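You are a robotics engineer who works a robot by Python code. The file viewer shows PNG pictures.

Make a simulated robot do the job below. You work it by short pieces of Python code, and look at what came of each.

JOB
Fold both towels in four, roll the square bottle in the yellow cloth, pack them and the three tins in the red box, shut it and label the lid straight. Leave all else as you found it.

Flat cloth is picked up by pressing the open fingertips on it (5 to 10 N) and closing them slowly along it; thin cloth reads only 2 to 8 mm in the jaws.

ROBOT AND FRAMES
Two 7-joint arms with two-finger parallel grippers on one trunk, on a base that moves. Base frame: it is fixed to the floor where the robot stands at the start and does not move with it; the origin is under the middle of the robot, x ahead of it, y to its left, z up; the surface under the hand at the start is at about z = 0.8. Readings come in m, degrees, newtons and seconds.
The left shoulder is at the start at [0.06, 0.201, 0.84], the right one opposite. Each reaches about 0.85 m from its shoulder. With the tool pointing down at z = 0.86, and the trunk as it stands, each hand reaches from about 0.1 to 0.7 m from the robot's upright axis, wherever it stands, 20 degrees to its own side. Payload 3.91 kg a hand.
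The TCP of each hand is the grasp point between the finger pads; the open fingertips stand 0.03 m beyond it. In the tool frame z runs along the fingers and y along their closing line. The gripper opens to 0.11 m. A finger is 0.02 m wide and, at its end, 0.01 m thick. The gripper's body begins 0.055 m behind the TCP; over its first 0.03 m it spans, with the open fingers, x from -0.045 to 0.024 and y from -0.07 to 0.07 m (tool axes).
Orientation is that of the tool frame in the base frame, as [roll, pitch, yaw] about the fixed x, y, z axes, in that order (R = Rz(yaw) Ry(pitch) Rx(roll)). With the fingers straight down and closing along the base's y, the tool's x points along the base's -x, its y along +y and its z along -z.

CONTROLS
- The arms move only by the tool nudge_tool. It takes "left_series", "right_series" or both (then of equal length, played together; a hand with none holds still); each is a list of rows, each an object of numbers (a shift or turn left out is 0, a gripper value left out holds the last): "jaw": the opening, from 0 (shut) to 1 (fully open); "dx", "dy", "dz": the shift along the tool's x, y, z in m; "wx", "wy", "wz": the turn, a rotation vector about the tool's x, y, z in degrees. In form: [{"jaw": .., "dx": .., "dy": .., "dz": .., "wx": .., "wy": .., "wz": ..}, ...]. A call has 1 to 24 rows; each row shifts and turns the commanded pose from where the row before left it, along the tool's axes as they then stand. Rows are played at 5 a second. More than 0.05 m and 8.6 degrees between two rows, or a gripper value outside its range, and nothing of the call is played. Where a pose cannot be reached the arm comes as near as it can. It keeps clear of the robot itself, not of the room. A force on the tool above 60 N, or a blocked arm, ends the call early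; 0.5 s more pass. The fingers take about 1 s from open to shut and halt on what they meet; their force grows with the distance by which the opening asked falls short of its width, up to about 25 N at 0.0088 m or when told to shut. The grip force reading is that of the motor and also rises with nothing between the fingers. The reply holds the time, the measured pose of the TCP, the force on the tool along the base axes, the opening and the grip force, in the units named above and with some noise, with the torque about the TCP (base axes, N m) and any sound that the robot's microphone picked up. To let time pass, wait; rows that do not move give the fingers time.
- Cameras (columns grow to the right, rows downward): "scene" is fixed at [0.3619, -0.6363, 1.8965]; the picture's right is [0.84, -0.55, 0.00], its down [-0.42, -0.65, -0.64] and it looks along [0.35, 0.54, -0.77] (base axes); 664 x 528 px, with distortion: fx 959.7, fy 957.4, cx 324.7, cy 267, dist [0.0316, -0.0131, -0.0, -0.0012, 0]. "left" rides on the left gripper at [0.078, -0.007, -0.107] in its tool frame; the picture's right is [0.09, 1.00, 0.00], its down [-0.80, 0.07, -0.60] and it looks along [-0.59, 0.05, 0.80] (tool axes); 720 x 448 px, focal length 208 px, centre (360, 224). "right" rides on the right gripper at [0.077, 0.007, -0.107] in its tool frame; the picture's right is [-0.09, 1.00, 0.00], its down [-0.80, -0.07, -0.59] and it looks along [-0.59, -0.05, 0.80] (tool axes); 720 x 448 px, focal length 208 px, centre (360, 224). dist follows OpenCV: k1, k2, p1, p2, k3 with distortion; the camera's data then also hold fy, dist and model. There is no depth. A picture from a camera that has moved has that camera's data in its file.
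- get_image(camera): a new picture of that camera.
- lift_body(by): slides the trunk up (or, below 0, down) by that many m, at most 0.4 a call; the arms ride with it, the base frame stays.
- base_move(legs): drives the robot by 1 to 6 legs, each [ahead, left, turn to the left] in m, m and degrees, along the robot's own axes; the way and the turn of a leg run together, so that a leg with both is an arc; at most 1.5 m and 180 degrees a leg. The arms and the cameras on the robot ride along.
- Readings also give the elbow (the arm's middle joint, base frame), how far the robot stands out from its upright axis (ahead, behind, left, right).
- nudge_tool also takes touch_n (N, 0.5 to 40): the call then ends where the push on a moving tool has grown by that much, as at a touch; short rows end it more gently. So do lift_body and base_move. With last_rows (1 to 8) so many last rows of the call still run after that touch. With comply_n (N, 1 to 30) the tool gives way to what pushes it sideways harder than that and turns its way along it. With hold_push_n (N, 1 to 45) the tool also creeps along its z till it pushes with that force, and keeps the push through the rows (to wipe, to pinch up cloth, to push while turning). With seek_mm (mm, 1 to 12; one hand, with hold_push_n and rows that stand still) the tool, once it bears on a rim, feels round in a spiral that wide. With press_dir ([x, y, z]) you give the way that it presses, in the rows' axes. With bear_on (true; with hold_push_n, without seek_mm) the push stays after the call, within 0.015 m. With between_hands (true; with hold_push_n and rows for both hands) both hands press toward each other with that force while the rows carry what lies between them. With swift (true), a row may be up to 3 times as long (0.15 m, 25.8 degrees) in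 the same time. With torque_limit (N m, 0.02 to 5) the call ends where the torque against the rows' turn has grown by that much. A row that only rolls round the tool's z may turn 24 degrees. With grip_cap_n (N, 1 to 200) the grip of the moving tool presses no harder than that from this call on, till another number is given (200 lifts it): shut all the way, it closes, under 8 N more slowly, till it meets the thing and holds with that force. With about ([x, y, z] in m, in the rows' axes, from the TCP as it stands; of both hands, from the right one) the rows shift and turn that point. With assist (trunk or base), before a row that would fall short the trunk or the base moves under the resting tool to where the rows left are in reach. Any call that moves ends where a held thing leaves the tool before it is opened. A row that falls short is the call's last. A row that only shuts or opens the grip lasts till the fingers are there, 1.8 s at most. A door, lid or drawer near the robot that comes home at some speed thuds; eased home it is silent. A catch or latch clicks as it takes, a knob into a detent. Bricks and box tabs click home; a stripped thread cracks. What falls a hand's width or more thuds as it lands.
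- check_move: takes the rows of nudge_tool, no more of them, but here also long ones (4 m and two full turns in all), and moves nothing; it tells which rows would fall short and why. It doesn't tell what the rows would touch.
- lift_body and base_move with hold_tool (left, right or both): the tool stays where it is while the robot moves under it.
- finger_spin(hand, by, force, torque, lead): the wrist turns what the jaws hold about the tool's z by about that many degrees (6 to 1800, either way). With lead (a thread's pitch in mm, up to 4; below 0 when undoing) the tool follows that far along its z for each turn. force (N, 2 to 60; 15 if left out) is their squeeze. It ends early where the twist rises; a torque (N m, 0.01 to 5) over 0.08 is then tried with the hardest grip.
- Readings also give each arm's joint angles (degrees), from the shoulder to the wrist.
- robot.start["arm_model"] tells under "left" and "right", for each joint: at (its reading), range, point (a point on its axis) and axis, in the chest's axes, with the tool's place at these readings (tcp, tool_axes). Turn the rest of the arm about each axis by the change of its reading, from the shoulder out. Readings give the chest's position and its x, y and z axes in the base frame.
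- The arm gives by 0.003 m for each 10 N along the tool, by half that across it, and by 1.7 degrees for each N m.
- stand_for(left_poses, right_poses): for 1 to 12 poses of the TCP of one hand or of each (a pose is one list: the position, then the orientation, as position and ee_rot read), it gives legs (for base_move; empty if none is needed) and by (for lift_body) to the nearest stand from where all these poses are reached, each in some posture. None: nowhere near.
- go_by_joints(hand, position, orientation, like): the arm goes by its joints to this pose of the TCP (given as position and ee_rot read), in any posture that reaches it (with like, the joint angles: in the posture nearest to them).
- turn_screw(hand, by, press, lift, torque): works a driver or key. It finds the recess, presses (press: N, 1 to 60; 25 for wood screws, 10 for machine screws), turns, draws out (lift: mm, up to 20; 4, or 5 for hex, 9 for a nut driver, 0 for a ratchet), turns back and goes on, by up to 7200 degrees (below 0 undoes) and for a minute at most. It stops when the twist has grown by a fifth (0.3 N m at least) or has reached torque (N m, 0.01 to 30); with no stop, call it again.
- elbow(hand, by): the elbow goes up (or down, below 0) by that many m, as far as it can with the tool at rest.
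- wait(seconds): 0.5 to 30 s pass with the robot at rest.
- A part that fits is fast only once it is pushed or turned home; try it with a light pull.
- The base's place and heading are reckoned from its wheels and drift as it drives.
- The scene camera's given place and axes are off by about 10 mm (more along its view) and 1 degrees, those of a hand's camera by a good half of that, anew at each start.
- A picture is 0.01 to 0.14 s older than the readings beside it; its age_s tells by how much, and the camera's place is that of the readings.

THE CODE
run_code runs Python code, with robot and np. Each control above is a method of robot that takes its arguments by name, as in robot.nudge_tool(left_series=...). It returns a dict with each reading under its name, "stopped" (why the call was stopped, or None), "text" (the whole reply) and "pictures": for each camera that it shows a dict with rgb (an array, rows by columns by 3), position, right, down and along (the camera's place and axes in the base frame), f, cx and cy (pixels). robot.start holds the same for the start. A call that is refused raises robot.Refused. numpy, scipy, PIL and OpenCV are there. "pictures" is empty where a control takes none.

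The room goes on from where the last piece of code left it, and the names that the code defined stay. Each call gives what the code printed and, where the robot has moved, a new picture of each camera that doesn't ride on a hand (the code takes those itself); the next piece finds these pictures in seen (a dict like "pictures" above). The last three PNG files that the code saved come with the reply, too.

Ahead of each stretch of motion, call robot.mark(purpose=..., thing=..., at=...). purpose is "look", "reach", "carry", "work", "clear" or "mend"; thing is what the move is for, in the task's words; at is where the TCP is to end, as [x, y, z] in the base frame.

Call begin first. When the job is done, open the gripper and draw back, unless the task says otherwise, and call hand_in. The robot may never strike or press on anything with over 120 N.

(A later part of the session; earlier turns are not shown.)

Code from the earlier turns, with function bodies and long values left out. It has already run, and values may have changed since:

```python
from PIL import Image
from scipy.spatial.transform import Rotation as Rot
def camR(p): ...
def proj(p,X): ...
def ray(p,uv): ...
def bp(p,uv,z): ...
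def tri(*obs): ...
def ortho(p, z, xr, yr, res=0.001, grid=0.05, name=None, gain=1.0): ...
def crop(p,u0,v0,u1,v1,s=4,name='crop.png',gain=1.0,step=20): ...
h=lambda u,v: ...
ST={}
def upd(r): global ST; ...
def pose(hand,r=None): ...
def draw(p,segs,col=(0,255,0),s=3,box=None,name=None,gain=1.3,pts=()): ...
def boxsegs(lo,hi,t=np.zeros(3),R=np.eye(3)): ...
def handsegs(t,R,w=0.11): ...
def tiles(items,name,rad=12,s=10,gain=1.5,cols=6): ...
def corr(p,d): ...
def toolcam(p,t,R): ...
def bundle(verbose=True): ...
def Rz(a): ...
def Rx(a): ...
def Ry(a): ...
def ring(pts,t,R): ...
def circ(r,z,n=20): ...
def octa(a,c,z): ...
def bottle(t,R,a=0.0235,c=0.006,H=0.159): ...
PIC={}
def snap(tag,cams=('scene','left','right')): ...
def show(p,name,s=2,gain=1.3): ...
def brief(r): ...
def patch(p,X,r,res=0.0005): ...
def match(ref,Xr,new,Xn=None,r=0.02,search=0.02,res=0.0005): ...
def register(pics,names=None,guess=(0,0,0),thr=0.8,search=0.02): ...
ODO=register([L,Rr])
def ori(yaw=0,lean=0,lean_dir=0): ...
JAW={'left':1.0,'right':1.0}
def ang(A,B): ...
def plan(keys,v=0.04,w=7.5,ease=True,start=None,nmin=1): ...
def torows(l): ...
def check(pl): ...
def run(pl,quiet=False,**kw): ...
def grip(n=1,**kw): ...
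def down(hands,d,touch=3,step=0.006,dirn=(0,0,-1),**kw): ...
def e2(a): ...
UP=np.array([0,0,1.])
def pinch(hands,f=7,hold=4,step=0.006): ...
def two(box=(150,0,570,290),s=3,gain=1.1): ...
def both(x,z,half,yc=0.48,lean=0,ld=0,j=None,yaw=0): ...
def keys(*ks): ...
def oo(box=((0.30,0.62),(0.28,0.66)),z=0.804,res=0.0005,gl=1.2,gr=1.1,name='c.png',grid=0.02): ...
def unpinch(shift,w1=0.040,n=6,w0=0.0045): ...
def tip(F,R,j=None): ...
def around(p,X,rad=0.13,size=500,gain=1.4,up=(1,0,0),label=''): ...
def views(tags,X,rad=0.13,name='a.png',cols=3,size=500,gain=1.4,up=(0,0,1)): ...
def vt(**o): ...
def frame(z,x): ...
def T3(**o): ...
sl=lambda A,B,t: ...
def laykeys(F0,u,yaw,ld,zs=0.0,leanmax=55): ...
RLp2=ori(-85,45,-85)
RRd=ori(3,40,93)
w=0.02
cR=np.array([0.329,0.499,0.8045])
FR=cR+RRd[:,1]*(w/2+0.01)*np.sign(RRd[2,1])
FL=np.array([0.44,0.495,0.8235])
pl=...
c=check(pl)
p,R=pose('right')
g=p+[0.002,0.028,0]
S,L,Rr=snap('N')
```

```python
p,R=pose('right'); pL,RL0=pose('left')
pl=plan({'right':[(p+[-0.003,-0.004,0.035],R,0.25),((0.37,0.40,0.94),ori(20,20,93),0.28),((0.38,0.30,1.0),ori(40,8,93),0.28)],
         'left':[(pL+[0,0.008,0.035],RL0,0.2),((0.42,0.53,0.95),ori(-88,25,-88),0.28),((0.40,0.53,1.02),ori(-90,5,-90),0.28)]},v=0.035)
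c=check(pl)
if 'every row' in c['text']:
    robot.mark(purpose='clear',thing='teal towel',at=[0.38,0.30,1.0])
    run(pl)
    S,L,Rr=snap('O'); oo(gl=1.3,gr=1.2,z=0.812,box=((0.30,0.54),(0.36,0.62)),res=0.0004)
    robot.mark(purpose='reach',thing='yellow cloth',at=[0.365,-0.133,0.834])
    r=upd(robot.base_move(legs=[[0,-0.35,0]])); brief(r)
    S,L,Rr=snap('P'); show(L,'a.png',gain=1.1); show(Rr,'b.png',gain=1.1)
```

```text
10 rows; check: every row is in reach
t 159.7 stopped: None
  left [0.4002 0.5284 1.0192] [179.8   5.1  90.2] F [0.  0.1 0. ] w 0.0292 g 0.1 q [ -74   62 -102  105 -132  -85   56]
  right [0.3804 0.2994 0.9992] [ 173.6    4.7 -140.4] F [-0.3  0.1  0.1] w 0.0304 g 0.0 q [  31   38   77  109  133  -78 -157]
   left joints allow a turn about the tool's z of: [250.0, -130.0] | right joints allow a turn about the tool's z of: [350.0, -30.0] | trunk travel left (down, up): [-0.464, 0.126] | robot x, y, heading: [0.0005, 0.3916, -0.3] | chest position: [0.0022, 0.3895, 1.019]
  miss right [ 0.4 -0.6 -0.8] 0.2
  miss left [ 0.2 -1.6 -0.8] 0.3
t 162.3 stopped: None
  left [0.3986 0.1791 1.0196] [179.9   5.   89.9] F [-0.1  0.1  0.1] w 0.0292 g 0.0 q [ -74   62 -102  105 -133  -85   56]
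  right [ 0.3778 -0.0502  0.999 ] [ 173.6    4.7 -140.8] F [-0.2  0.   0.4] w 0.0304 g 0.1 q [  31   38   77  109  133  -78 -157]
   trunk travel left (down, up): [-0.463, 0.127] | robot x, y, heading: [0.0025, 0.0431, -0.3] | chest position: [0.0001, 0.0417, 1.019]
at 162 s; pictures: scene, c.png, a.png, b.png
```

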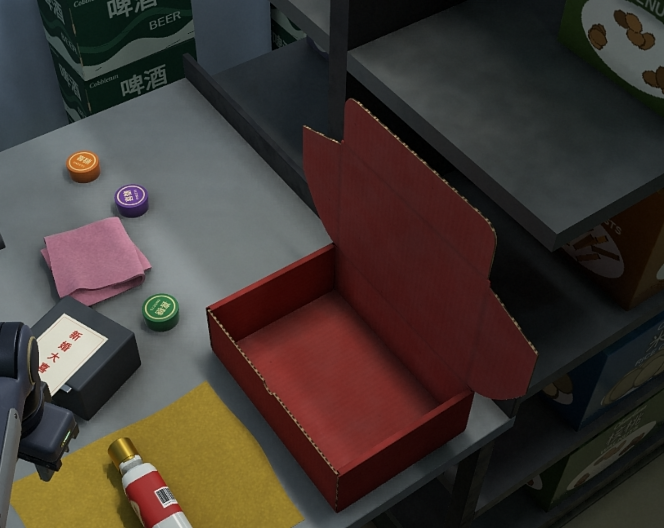

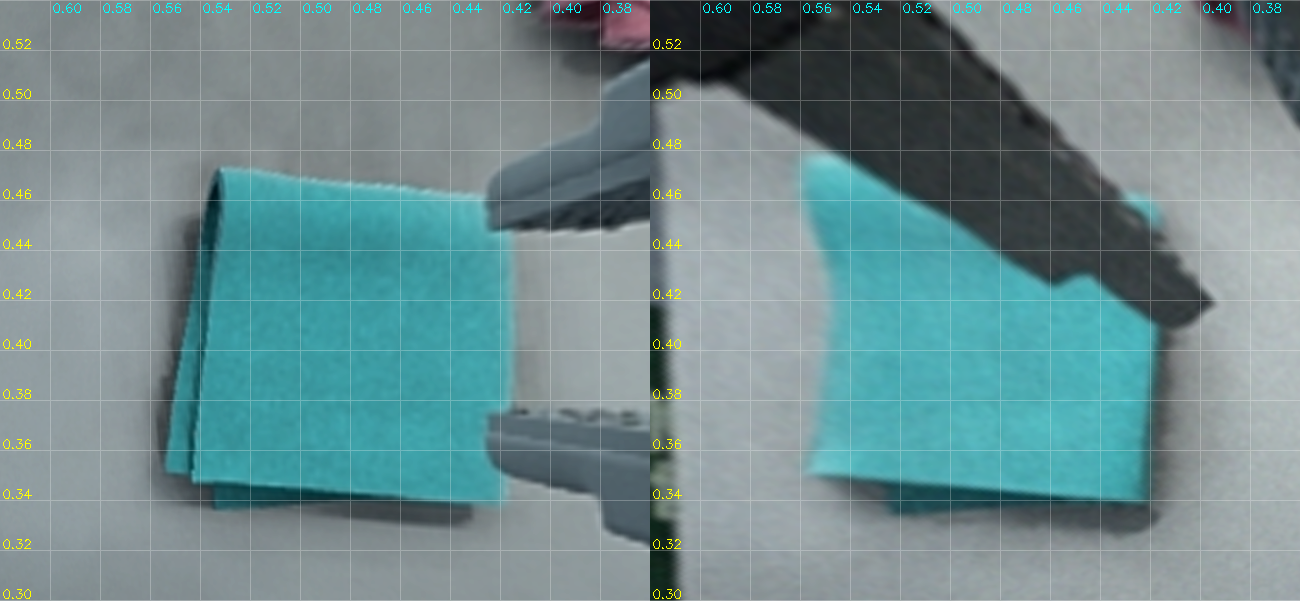

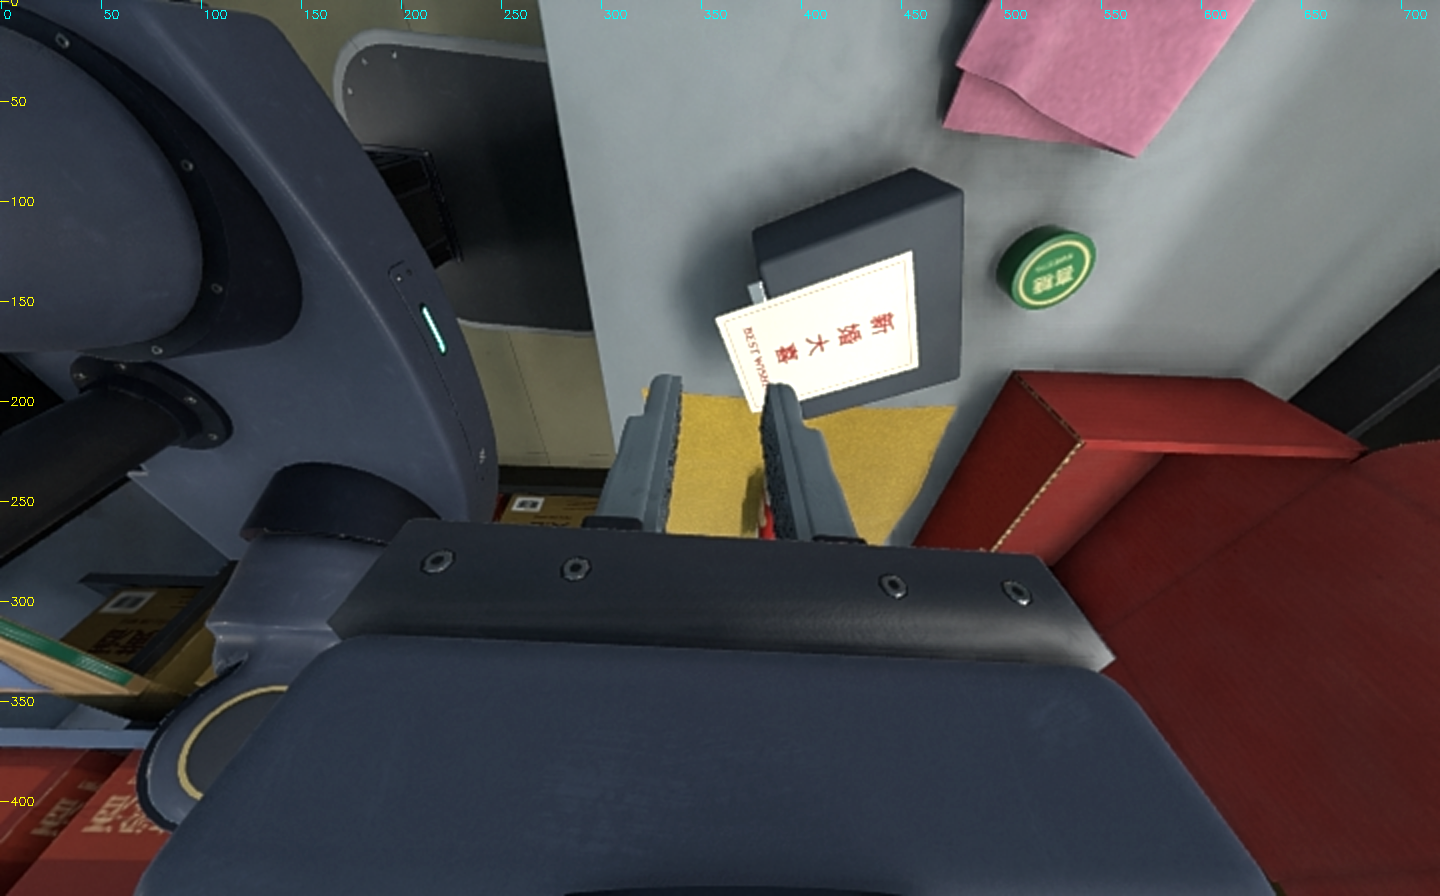

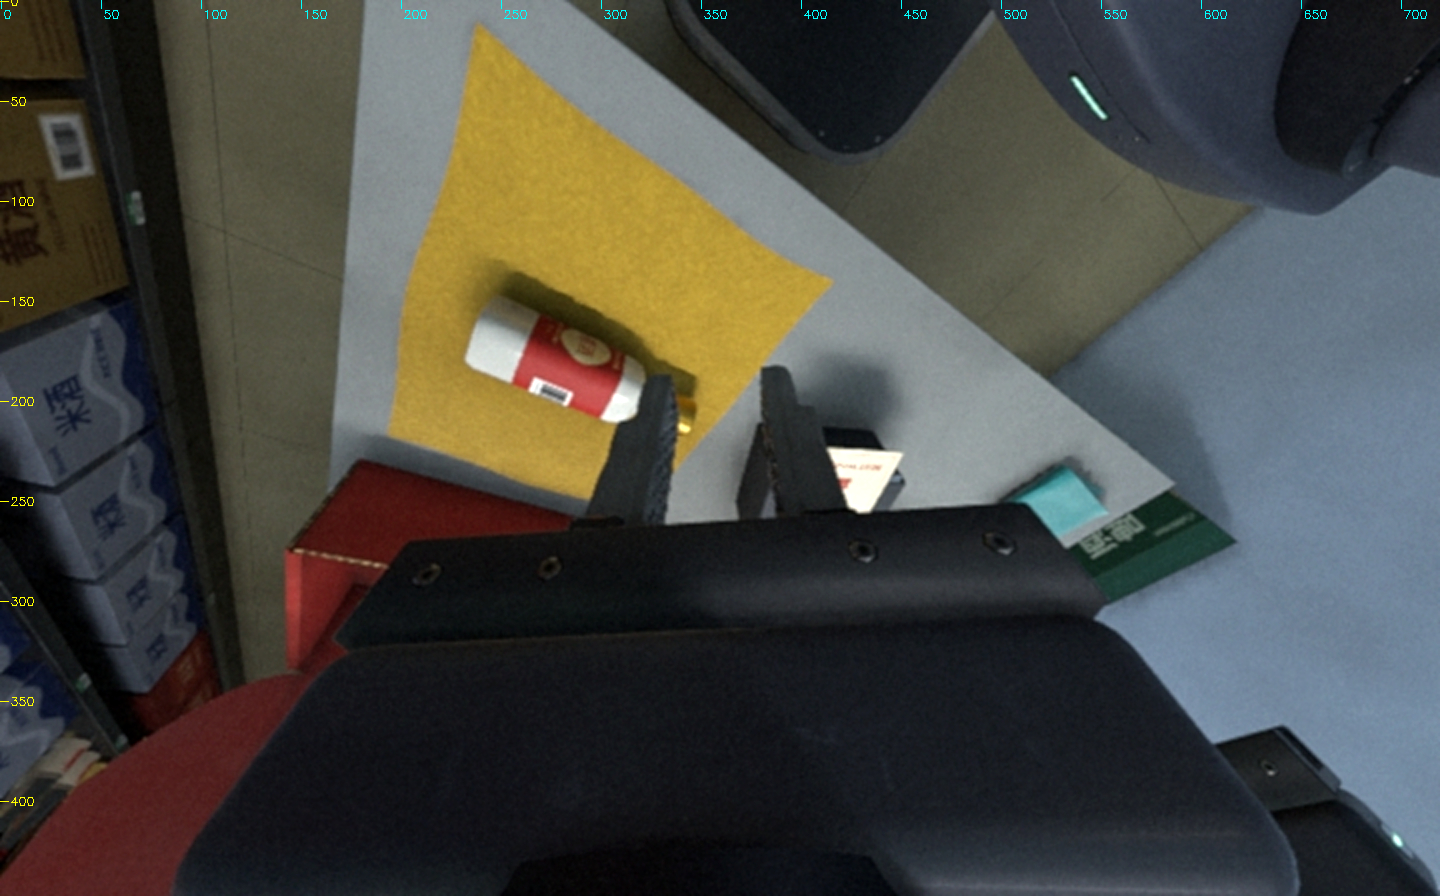

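```python
ODO=register([L,Rr],names=['green','lab1','lab2','labc','yel','yelNR','yelNL'],guess=ODO)
def eul(R): return Rot.from_matrix(R).as_euler('xyz',degrees=True).tolist()
def gbj(hd,p,R,like=None):
    kw={} if like is None else {'like':[float(x) for x in like]}
    try:
        r=upd(robot.go_by_joints(hand=hd,position=[float(x) for x in p],orientation=eul(R),**kw)); brief(r); return r
    except robot.Refused as e: print('REFUSED',e)
robot.mark(purpose='reach',thing='yellow cloth',at=[0.365,-0.135,0.834])
gbj('right',(0.367,-0.138,0.97),ori(91),[-12,20,8,110,-22,62,-55])
gbj('left',(0.365,0.015,1.0),ori(-89),[-45,25,-12,100,-10,68,-30])
S,L,Rr=snap('Q'); oo(gl=1.0,gr=1.0,z=0.804,box=((0.28,0.68),(-0.23,0.11)),res=0.0005)
```

```text
green [ 0.2916 -4.5568] 0.93
lab1 [-0.6651 -3.7792] 1.0
lab2 [-1.3201 -3.35  ] 1.0
yel [-0.9916 -3.0611] 0.98
yel [13.0084  3.9389] 0.59
labc [-0.7956 -3.7001] 0.98
labc [ 3.7044 -7.2001] 0.05
yelNR [9.4609 2.5663] 0.61
yelNL [-11.0058   4.0835] 0.59
yelNL [-1.5058 -0.4165] 0.99
world->told [-0.0016 -0.0002 -0.3388] rms 0.7298454147277513
t 166.4 stopped: None
  left [0.3986 0.1797 1.0195] [179.9   5.   89.9] F [-0.1  0.3  0. ] w 0.0292 g 0.1 q [ -74   62 -102  105 -133  -85   56]
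  right [ 0.3674 -0.1387  0.9701] [180.   -0.1 -89. ] F [-0.3  0.1  0.3] w 0.0304 g 0.1 q [ -6  12   8 116 -25  60 -63]
   trunk travel left (down, up): [-0.463, 0.127] | robot x, y, heading: [0.0025, 0.0432, -0.3] | chest position: [-0.0001, 0.0422, 1.019]
t 171.0 stopped: None
  left [0.3646 0.0146 1.0004] [179.9  -0.2  91.1] F [-0.5  0.4 -0.2] w 0.0292 g 0.1 q [-45  30  -4  99 -14  66 -39]
  right [ 0.3667 -0.1382  0.9696] [180.   -0.1 -88.9] F [-0.3 -0.1  0.3] w 0.0304 g 0.2 q [ -6  12   8 116 -25  60 -63]
   trunk travel left (down, up): [-0.463, 0.127] | robot x, y, heading: [0.0025, 0.0432, -0.3] | chest position: [-0.0002, 0.0422, 1.0194]
at 171 s; pictures: scene, c.png
```

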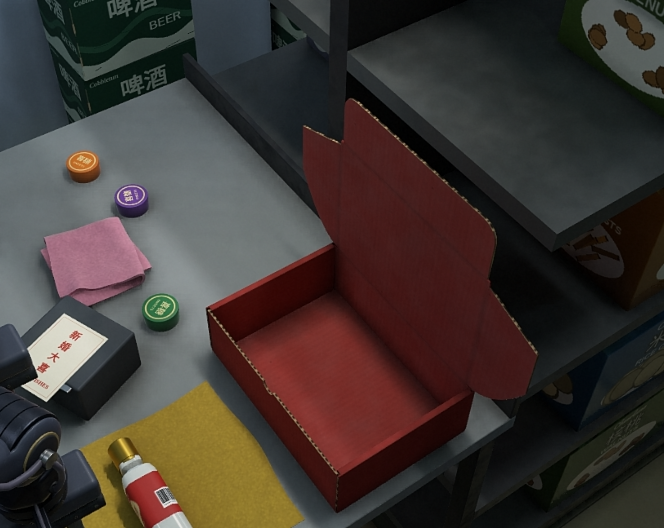

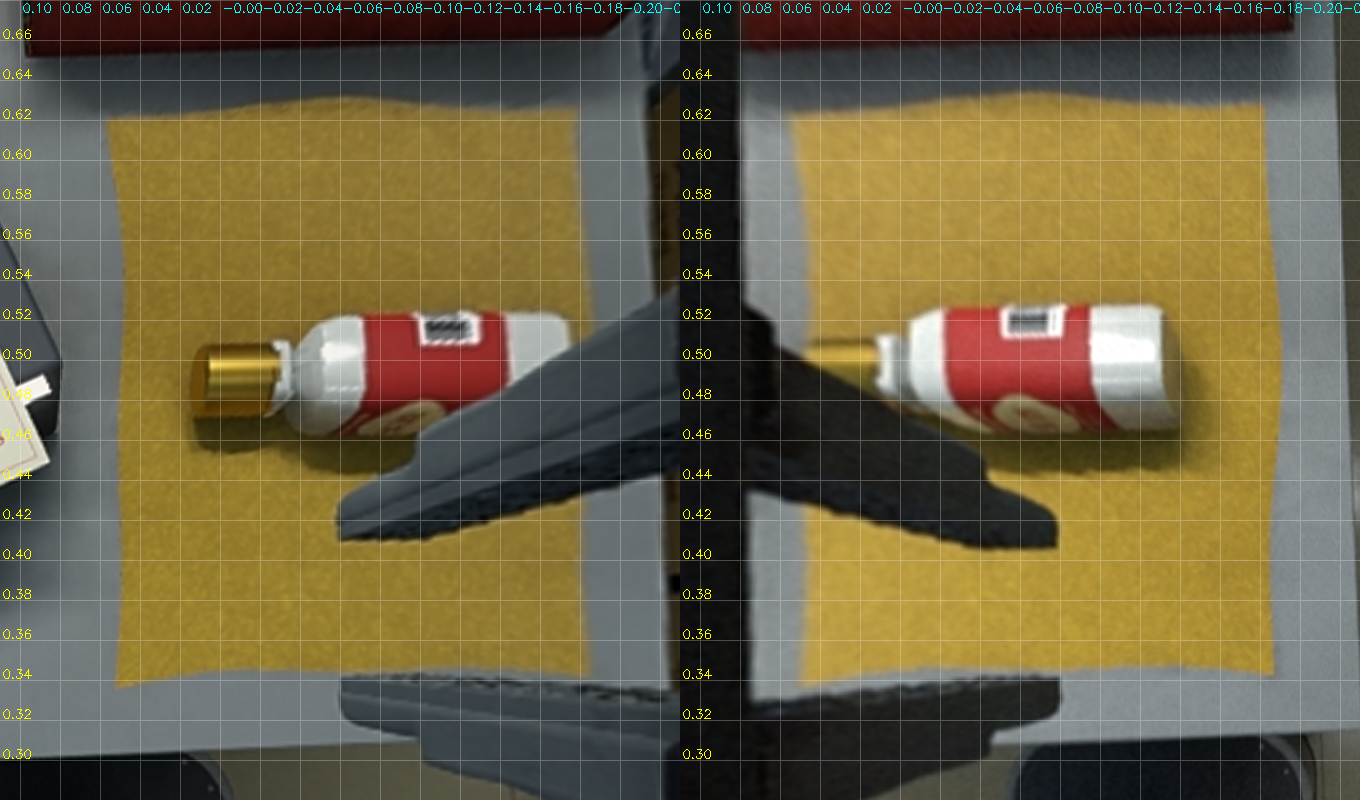

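```python
gL=np.array([0.366,0.012,0.8345]); gR=np.array([0.3685,-0.138,0.8345]); RL_=ori(-89); RR_=ori(91)
robot.mark(purpose='reach',thing='yellow cloth',at=gR.tolist())
run(plan({'left':[(gL+UP*0.025,RL_,0.275),(gL,RL_,0.275)],'right':[(gR+UP*0.025,RR_,0.275),(gR,RR_,0.275)]},v=0.028))
pinch(['left','right'],f=7,hold=5,step=0.005)
S,L,Rr=snap('R'); two((260,80,500,270),s=4,gain=1.0)
```

```text
t 173.5 stopped: None
  left [0.3662 0.0115 0.8344] [-179.9    0.1   91. ] F [0.1 0.3 0.3] w 0.0292 g 0.1 q [-41  48  -6 108 -19  38 -36]
  right [ 0.3693 -0.1375  0.8347] [180.   -0.1 -88.9] F [-0.2  0.1  0.4] w 0.0304 g 0.1 q [ -5  31   1 123 -38  35 -53]
   left joints allow a turn about the tool's z of: [170.0, -270.0] | right joints allow a turn about the tool's z of: [310.0, -140.0] | trunk travel left (down, up): [-0.463, 0.127] | robot x, y, heading: [0.0025, 0.0432, -0.3] | chest position: [0.0003, 0.0421, 1.0193]
  miss left [ 0.2 -0.5 -0.1] 0.1
  miss right [0.8 0.5 0.2] 0.1
t 182.9 stopped: None
  left [0.3663 0.0108 0.8312] [-179.7    0.1   90.9] F [-0.8  0.7  7.1] w 0.0023 g 3.9 q [-40  49  -6 108 -19  37 -36]
  right [ 0.3695 -0.1376  0.8311] [-179.9    0.3  -88.9] F [-0.3  0.6  7.7] w 0.0022 g 6.4 q [ -4  31   1 123 -38  34 -53]
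   left joints allow a turn about the tool's z of: [170.0, -270.0] | right joints allow a turn about the tool's z of: [310.0, -140.0] | trunk travel left (down, up): [-0.463, 0.127] | robot x, y, heading: [0.0025, 0.0432, -0.3] | chest position: [-0.0003, 0.0423, 1.0194]
at 183 s; pictures: scene, a.png, b.png
```

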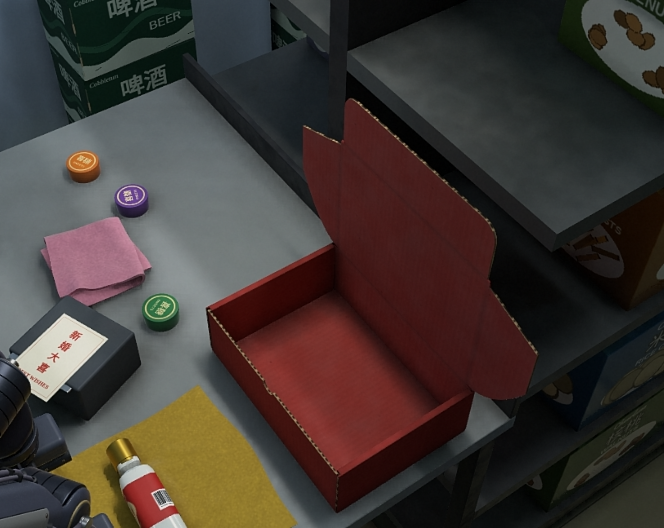

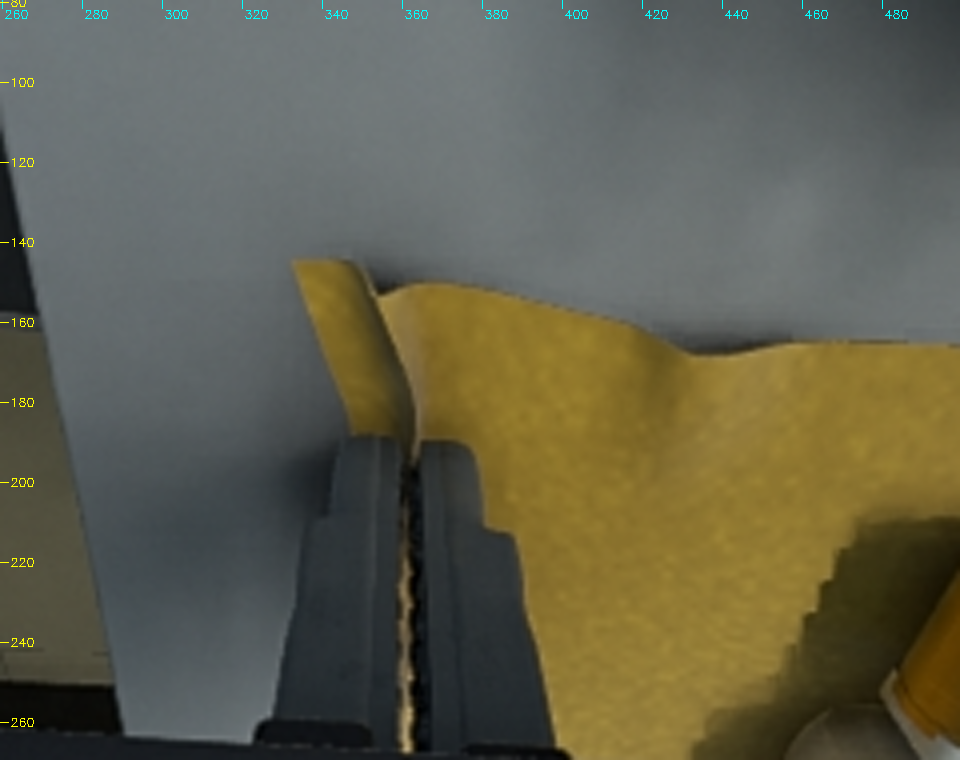

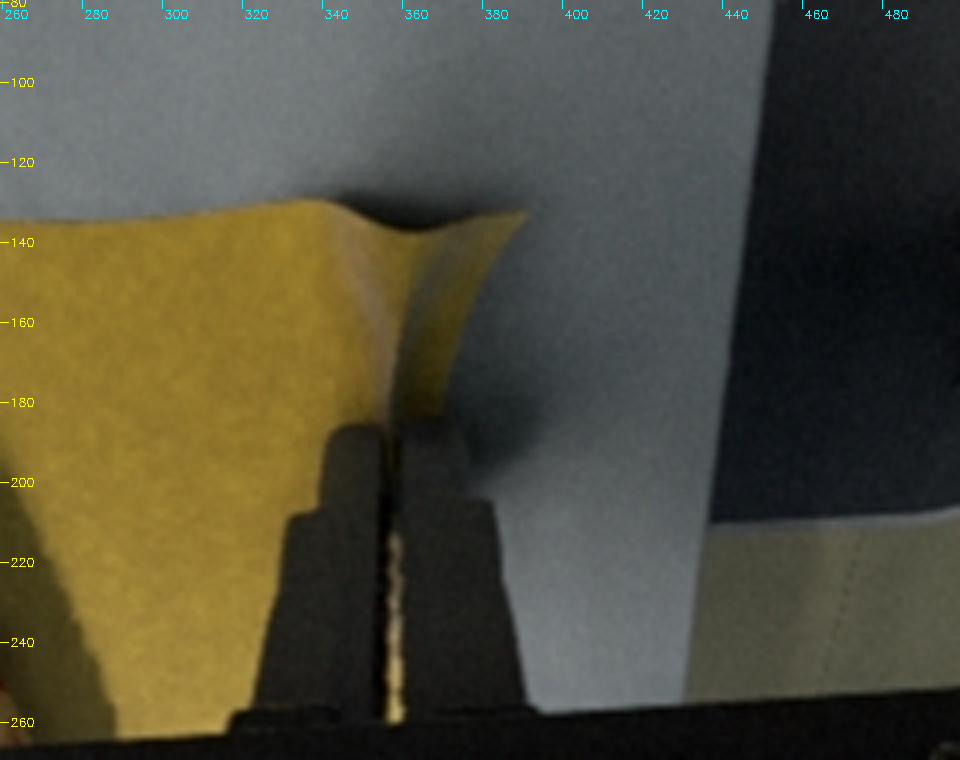

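```python
a=ortho(PIC['QS'],0.802,(0.40,0.68),(-0.2,0.1),0.0005,grid=0.02,gain=1.3); b=ortho(S,0.802,(0.40,0.68),(-0.2,0.1),0.0005,grid=0.02,gain=1.3)
Image.fromarray(np.hstack([a,b])).save('a.png')
print(match(PIC['QS'],bp(PIC['QS'],(121,447),0.825),S,r=0.02), bp(PIC['QS'],(121,447),0.825))
print(match(PIC['QS'],bp(PIC['QS'],(160,497),0.845),S,r=0.02), bp(PIC['QS'],(160,497),0.845))
print(ST['left_grasp_force'], robot.get_image(camera='left').get('left_grasp_force'))
```

```text
(array([0.4836, 0.0113, 0.825 ]), 0.9871879816055298) [0.4856 0.0113 0.825 ]
(array([ 0.4902, -0.0869,  0.845 ]), 0.9872945547103882) [ 0.4942 -0.0864  0.845 ]
3.9 None
at 183 s; pictures: a.png
```

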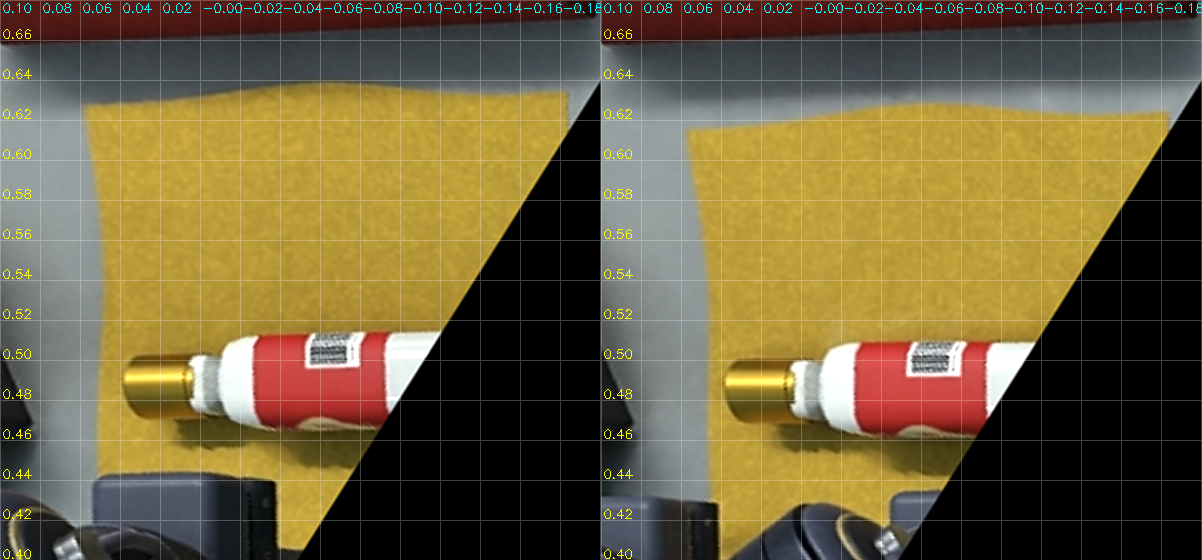

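```python
def both2(x,z,lean=0,j=None,yl=0.011,yr=-0.138):
    return {'left':tip((x-0.0015,yl,z),ori(-89,lean,180),j),'right':tip((x+0.0015,yr,z),ori(91,lean,180),j)}
pl=plan(keys(both2(0.36,0.808),both2(0.328,0.825),both2(0.335,0.85)),v=0.014)
check(pl)
robot.mark(purpose='work',thing='yellow cloth',at=pl['right'][-1][0].tolist())
run(pl)
S,L,Rr=snap('S'); two((160,60,600,290),s=3,gain=1.1)
ortho(S,0.802,(0.40,0.68),(-0.2,0.1),0.0005,grid=0.02,gain=1.3,name='c.png')
print(match(PIC['QS'],bp(PIC['QS'],(121,447),0.825),S,r=0.02,search=0.05))
print(match(PIC['QS'],bp(PIC['QS'],(160,497),0.845),S,r=0.02,search=0.05))
```

```text
7 rows; check: every row is in reach
t 185.5 stopped: None
  left [0.3333 0.0118 0.878 ] [-180.     0.4   90.9] F [ 0.5 -0.7 -0.4] w 0.0022 g 3.8 q [-45  40  -5 112 -18  42 -33]
  right [ 0.3357 -0.138   0.8775] [179.8  -0.1 -88.9] F [0.  1.2 0. ] w 0.0022 g 7.1 q [ -6  20   4 128 -34  40 -54]
   left joints allow a turn about the tool's z of: [180.0, -270.0] | right joints allow a turn about the tool's z of: [310.0, -130.0] | trunk travel left (down, up): [-0.463, 0.127] | robot x, y, heading: [0.0025, 0.0432, -0.3] | chest position: [0.0, 0.0421, 1.0193]
  miss left [-0.2  0.8 -2. ] 0.4
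  miss right [-0.8  0.  -2.5] 0.2
(array([0.4406, 0.0098, 0.825 ]), 0.9662612676620483)
(array([ 0.4452, -0.0879,  0.845 ]), 0.6669409275054932)
at 186 s; pictures: scene, a.png, b.png, c.png
```

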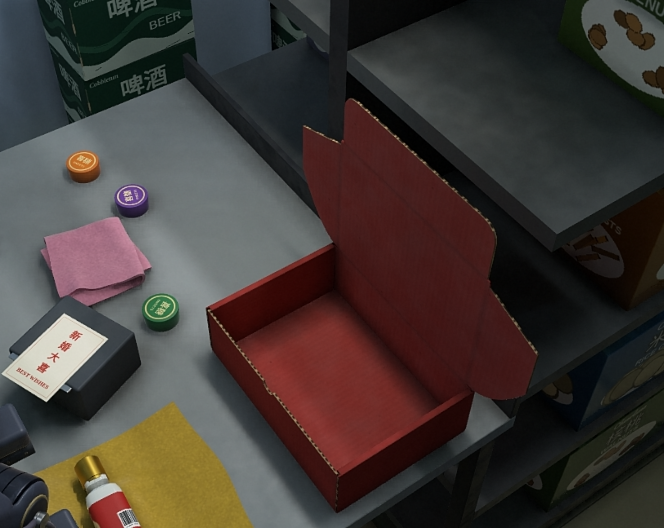

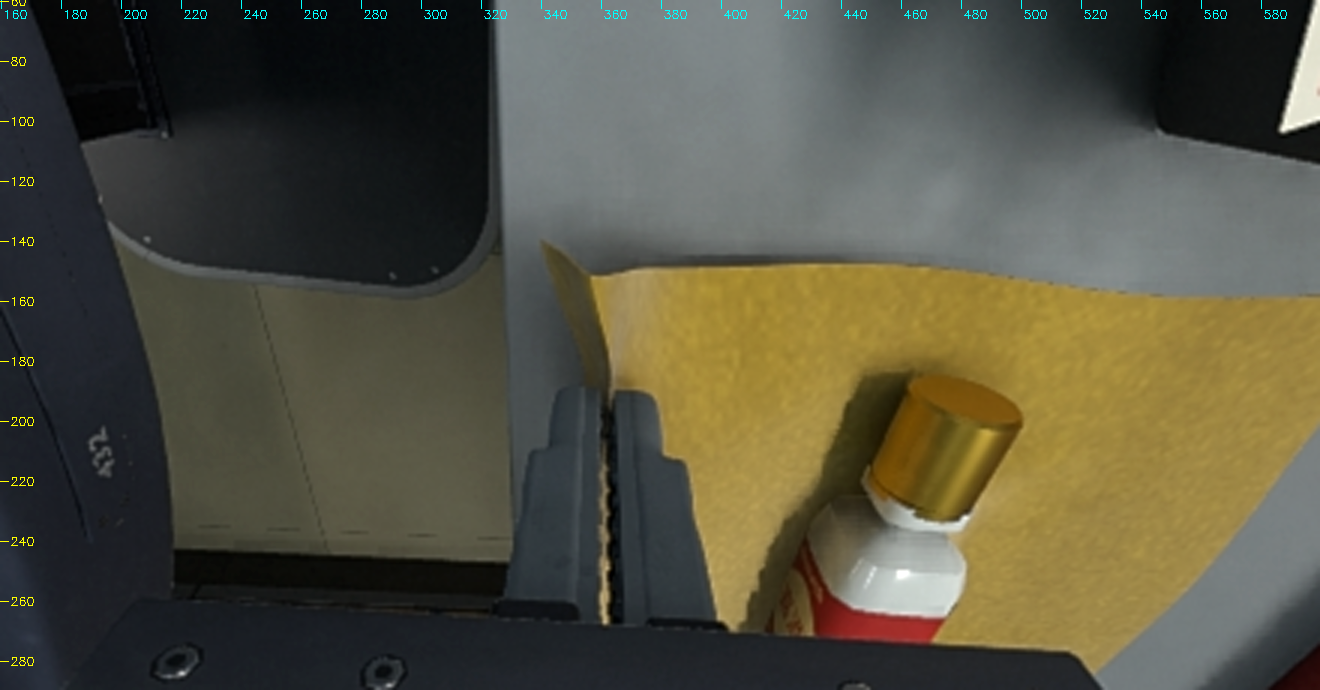

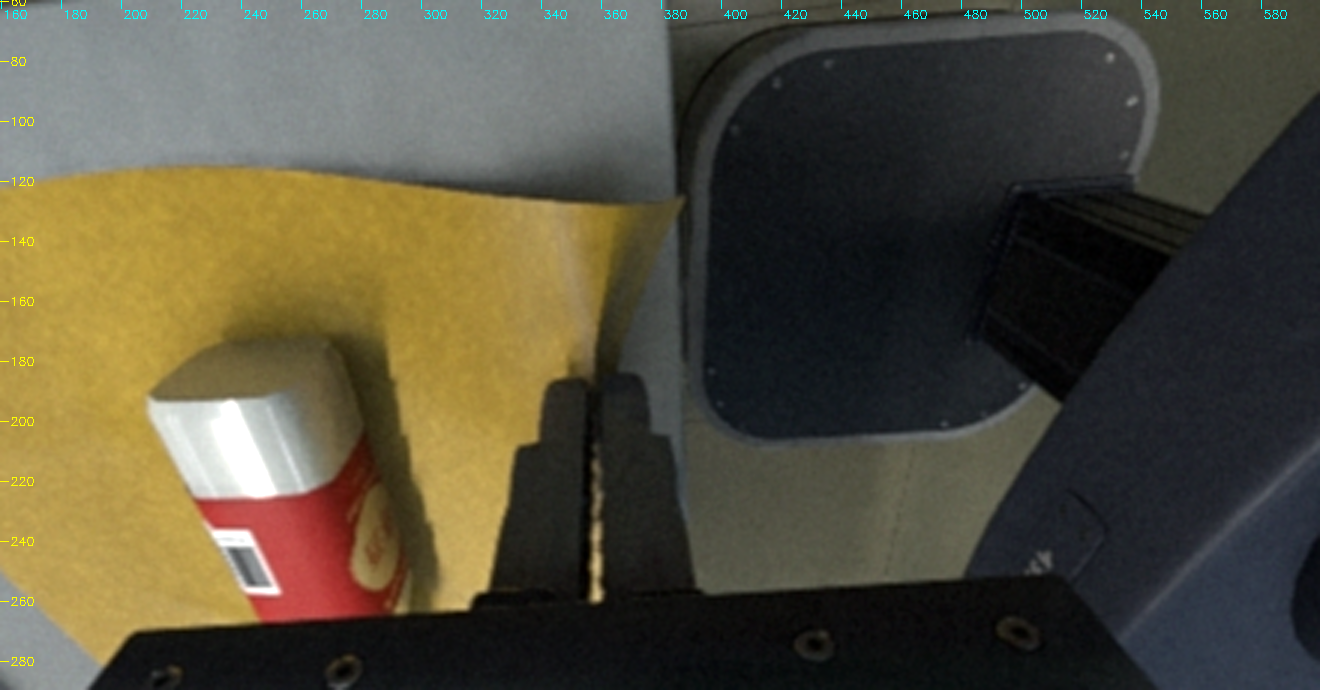

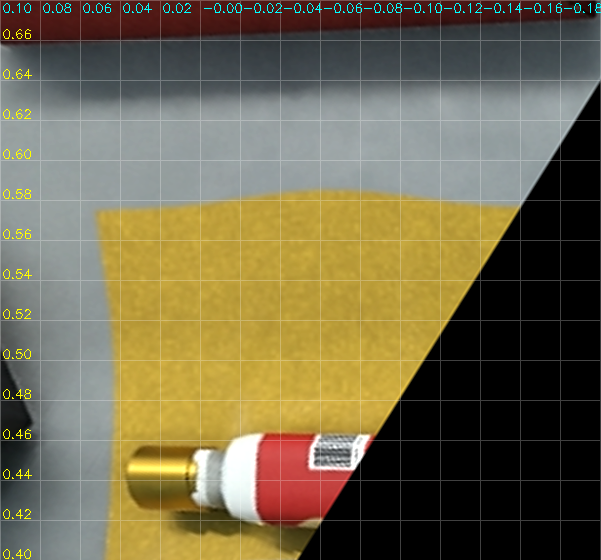

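```python
pl=plan(keys(both2(0.37,0.878,8),both2(0.415,0.892,20),both2(0.45,0.881,32),both2(0.467,0.862,40)),v=0.016,w=5)
c=check(pl)
if 'every row' in c['text']:
    robot.mark(purpose='work',thing='yellow cloth',at=pl['right'][-1][0].tolist())
    run(pl)
    S,L,Rr=snap('T'); two((200,60,520,290),s=4,gain=1.1); crop(S,0,360,300,528,s=4,name='c.png',gain=1.4)
```

```text
12 rows; check: every row is in reach
t 188.5 stopped: None
  left [0.4845 0.0107 0.8851] [-140.1   -1.1   90.6] F [-0.1  0.7 -0.6] w 0.0022 g 3.2 q [-21  74   3  45  -2 105 -58]
  right [ 0.4878 -0.1388  0.8849] [140.    0.5 -89.6] F [-0.5  0.8  0.5] w 0.0022 g 6.4 q [ -1  60   5  61 -17 102 -76]
   left joints allow a turn about the tool's z of: [130.0, -250.0] | right joints allow a turn about the tool's z of: [290.0, -110.0] | trunk travel left (down, up): [-0.463, 0.127] | robot x, y, heading: [0.0024, 0.0432, -0.3] | chest position: [0.0012, 0.0422, 1.0193]
  miss left [-0.3 -0.3  0.1] 0.5
  miss right [ 0.  -0.8 -0.1] 0.4
at 189 s; pictures: scene, a.png, b.png, c.png
```

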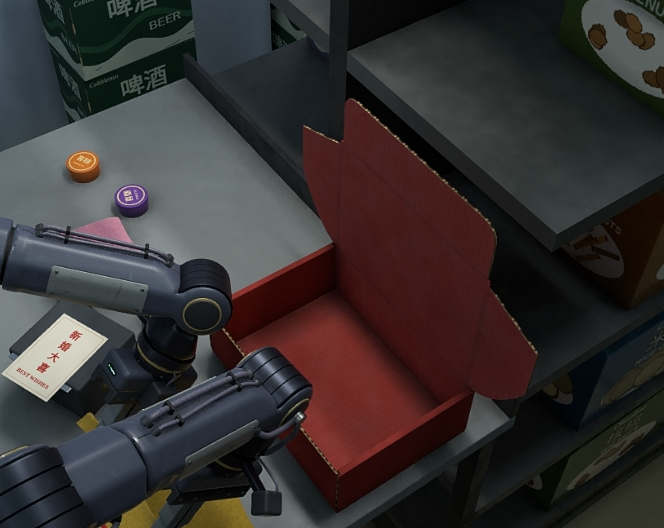

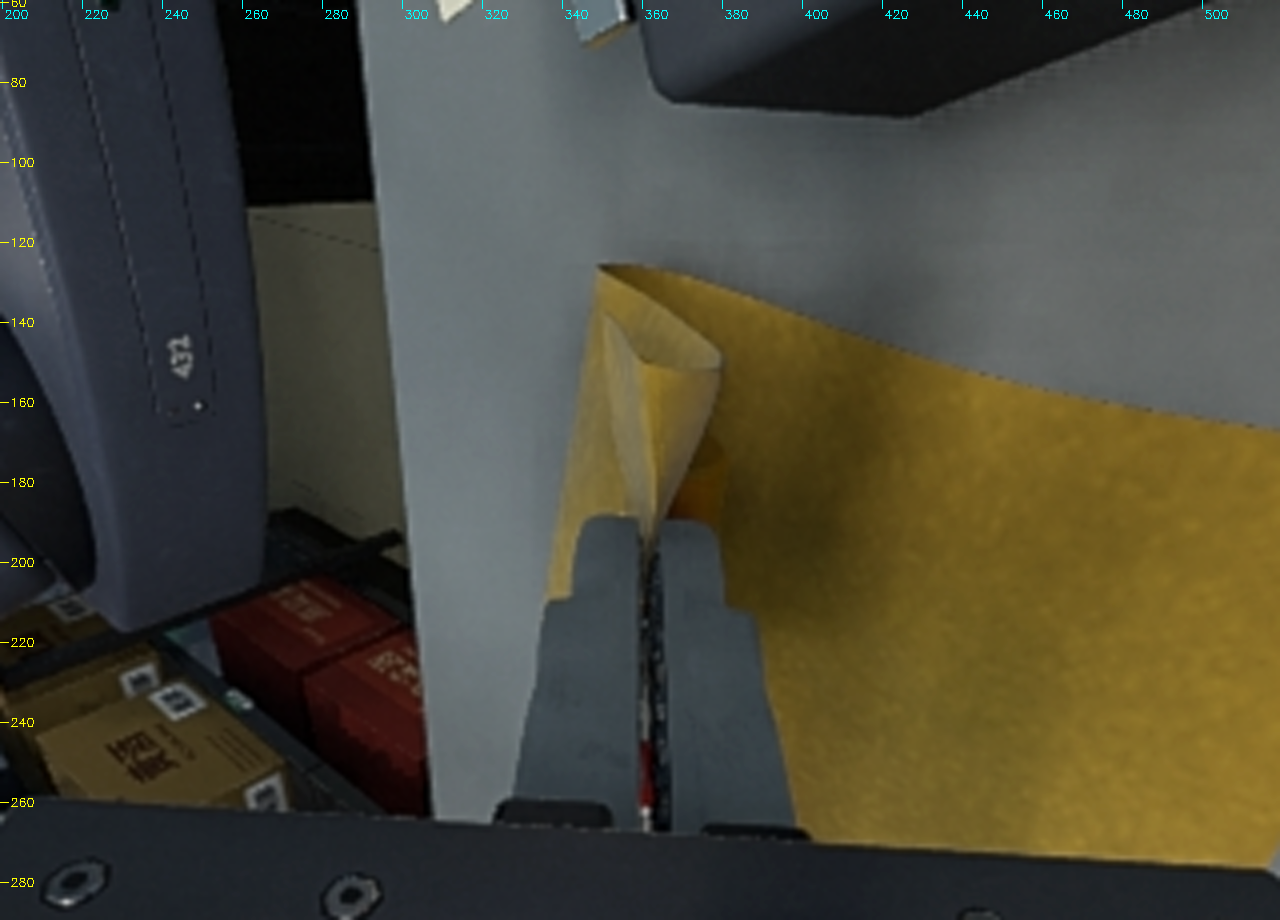

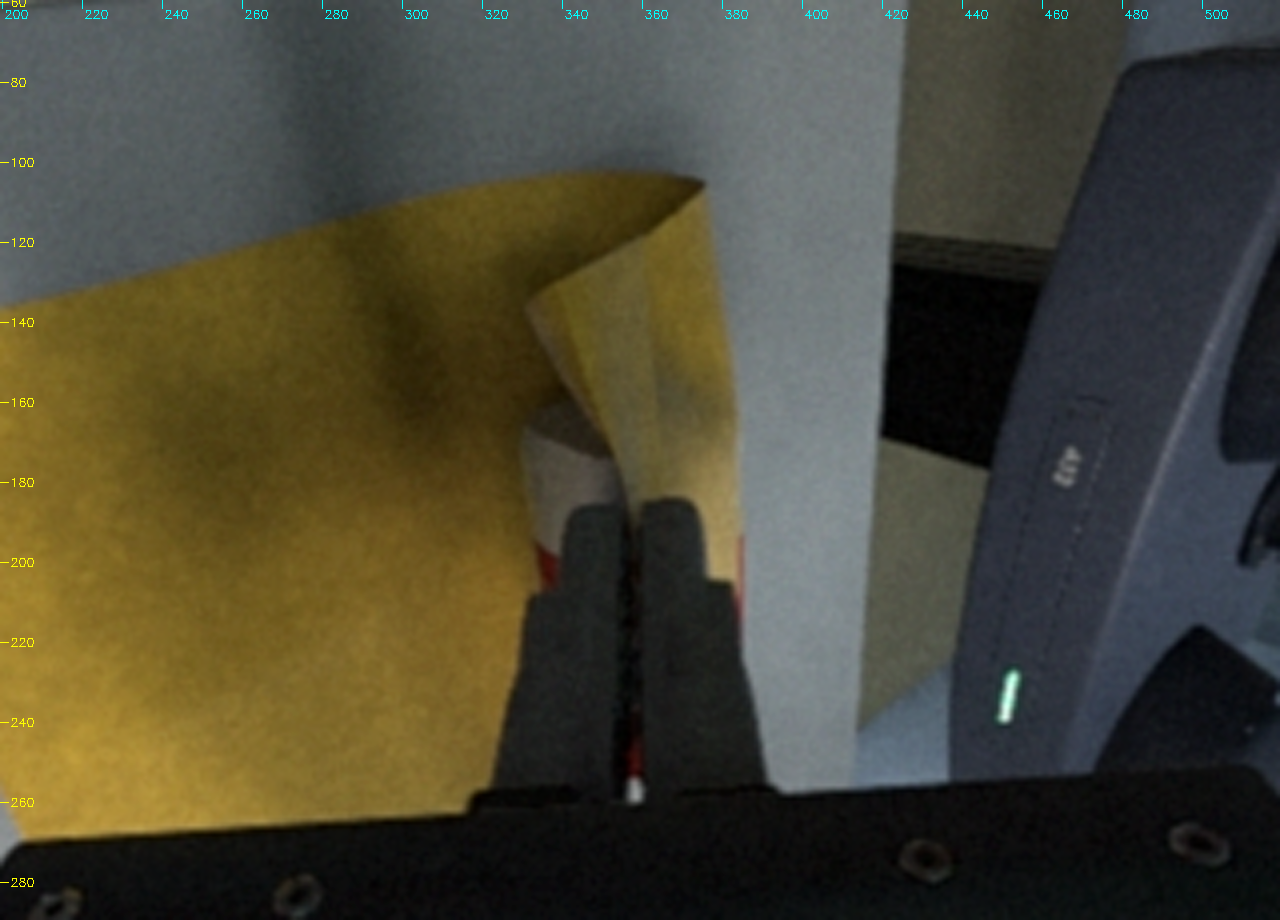

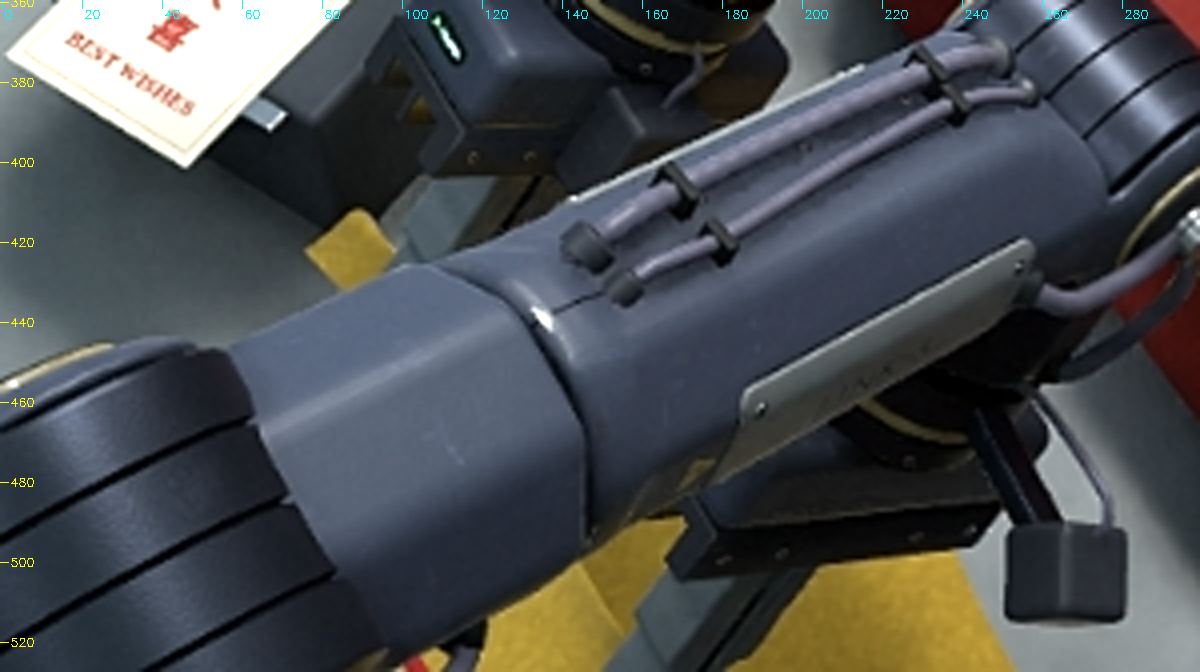

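```python
S,L,Rr=snap('c0')
```

```text
at 189 s; pictures: none, as the robot has not moved
```

```python
show(S,'s.png',s=2,gain=1.1); show(L,'a.png',s=2,gain=1.1); show(Rr,'b.png',s=2,gain=1.1)
```

```text
at 189 s; pictures: s.png, a.png, b.png
```

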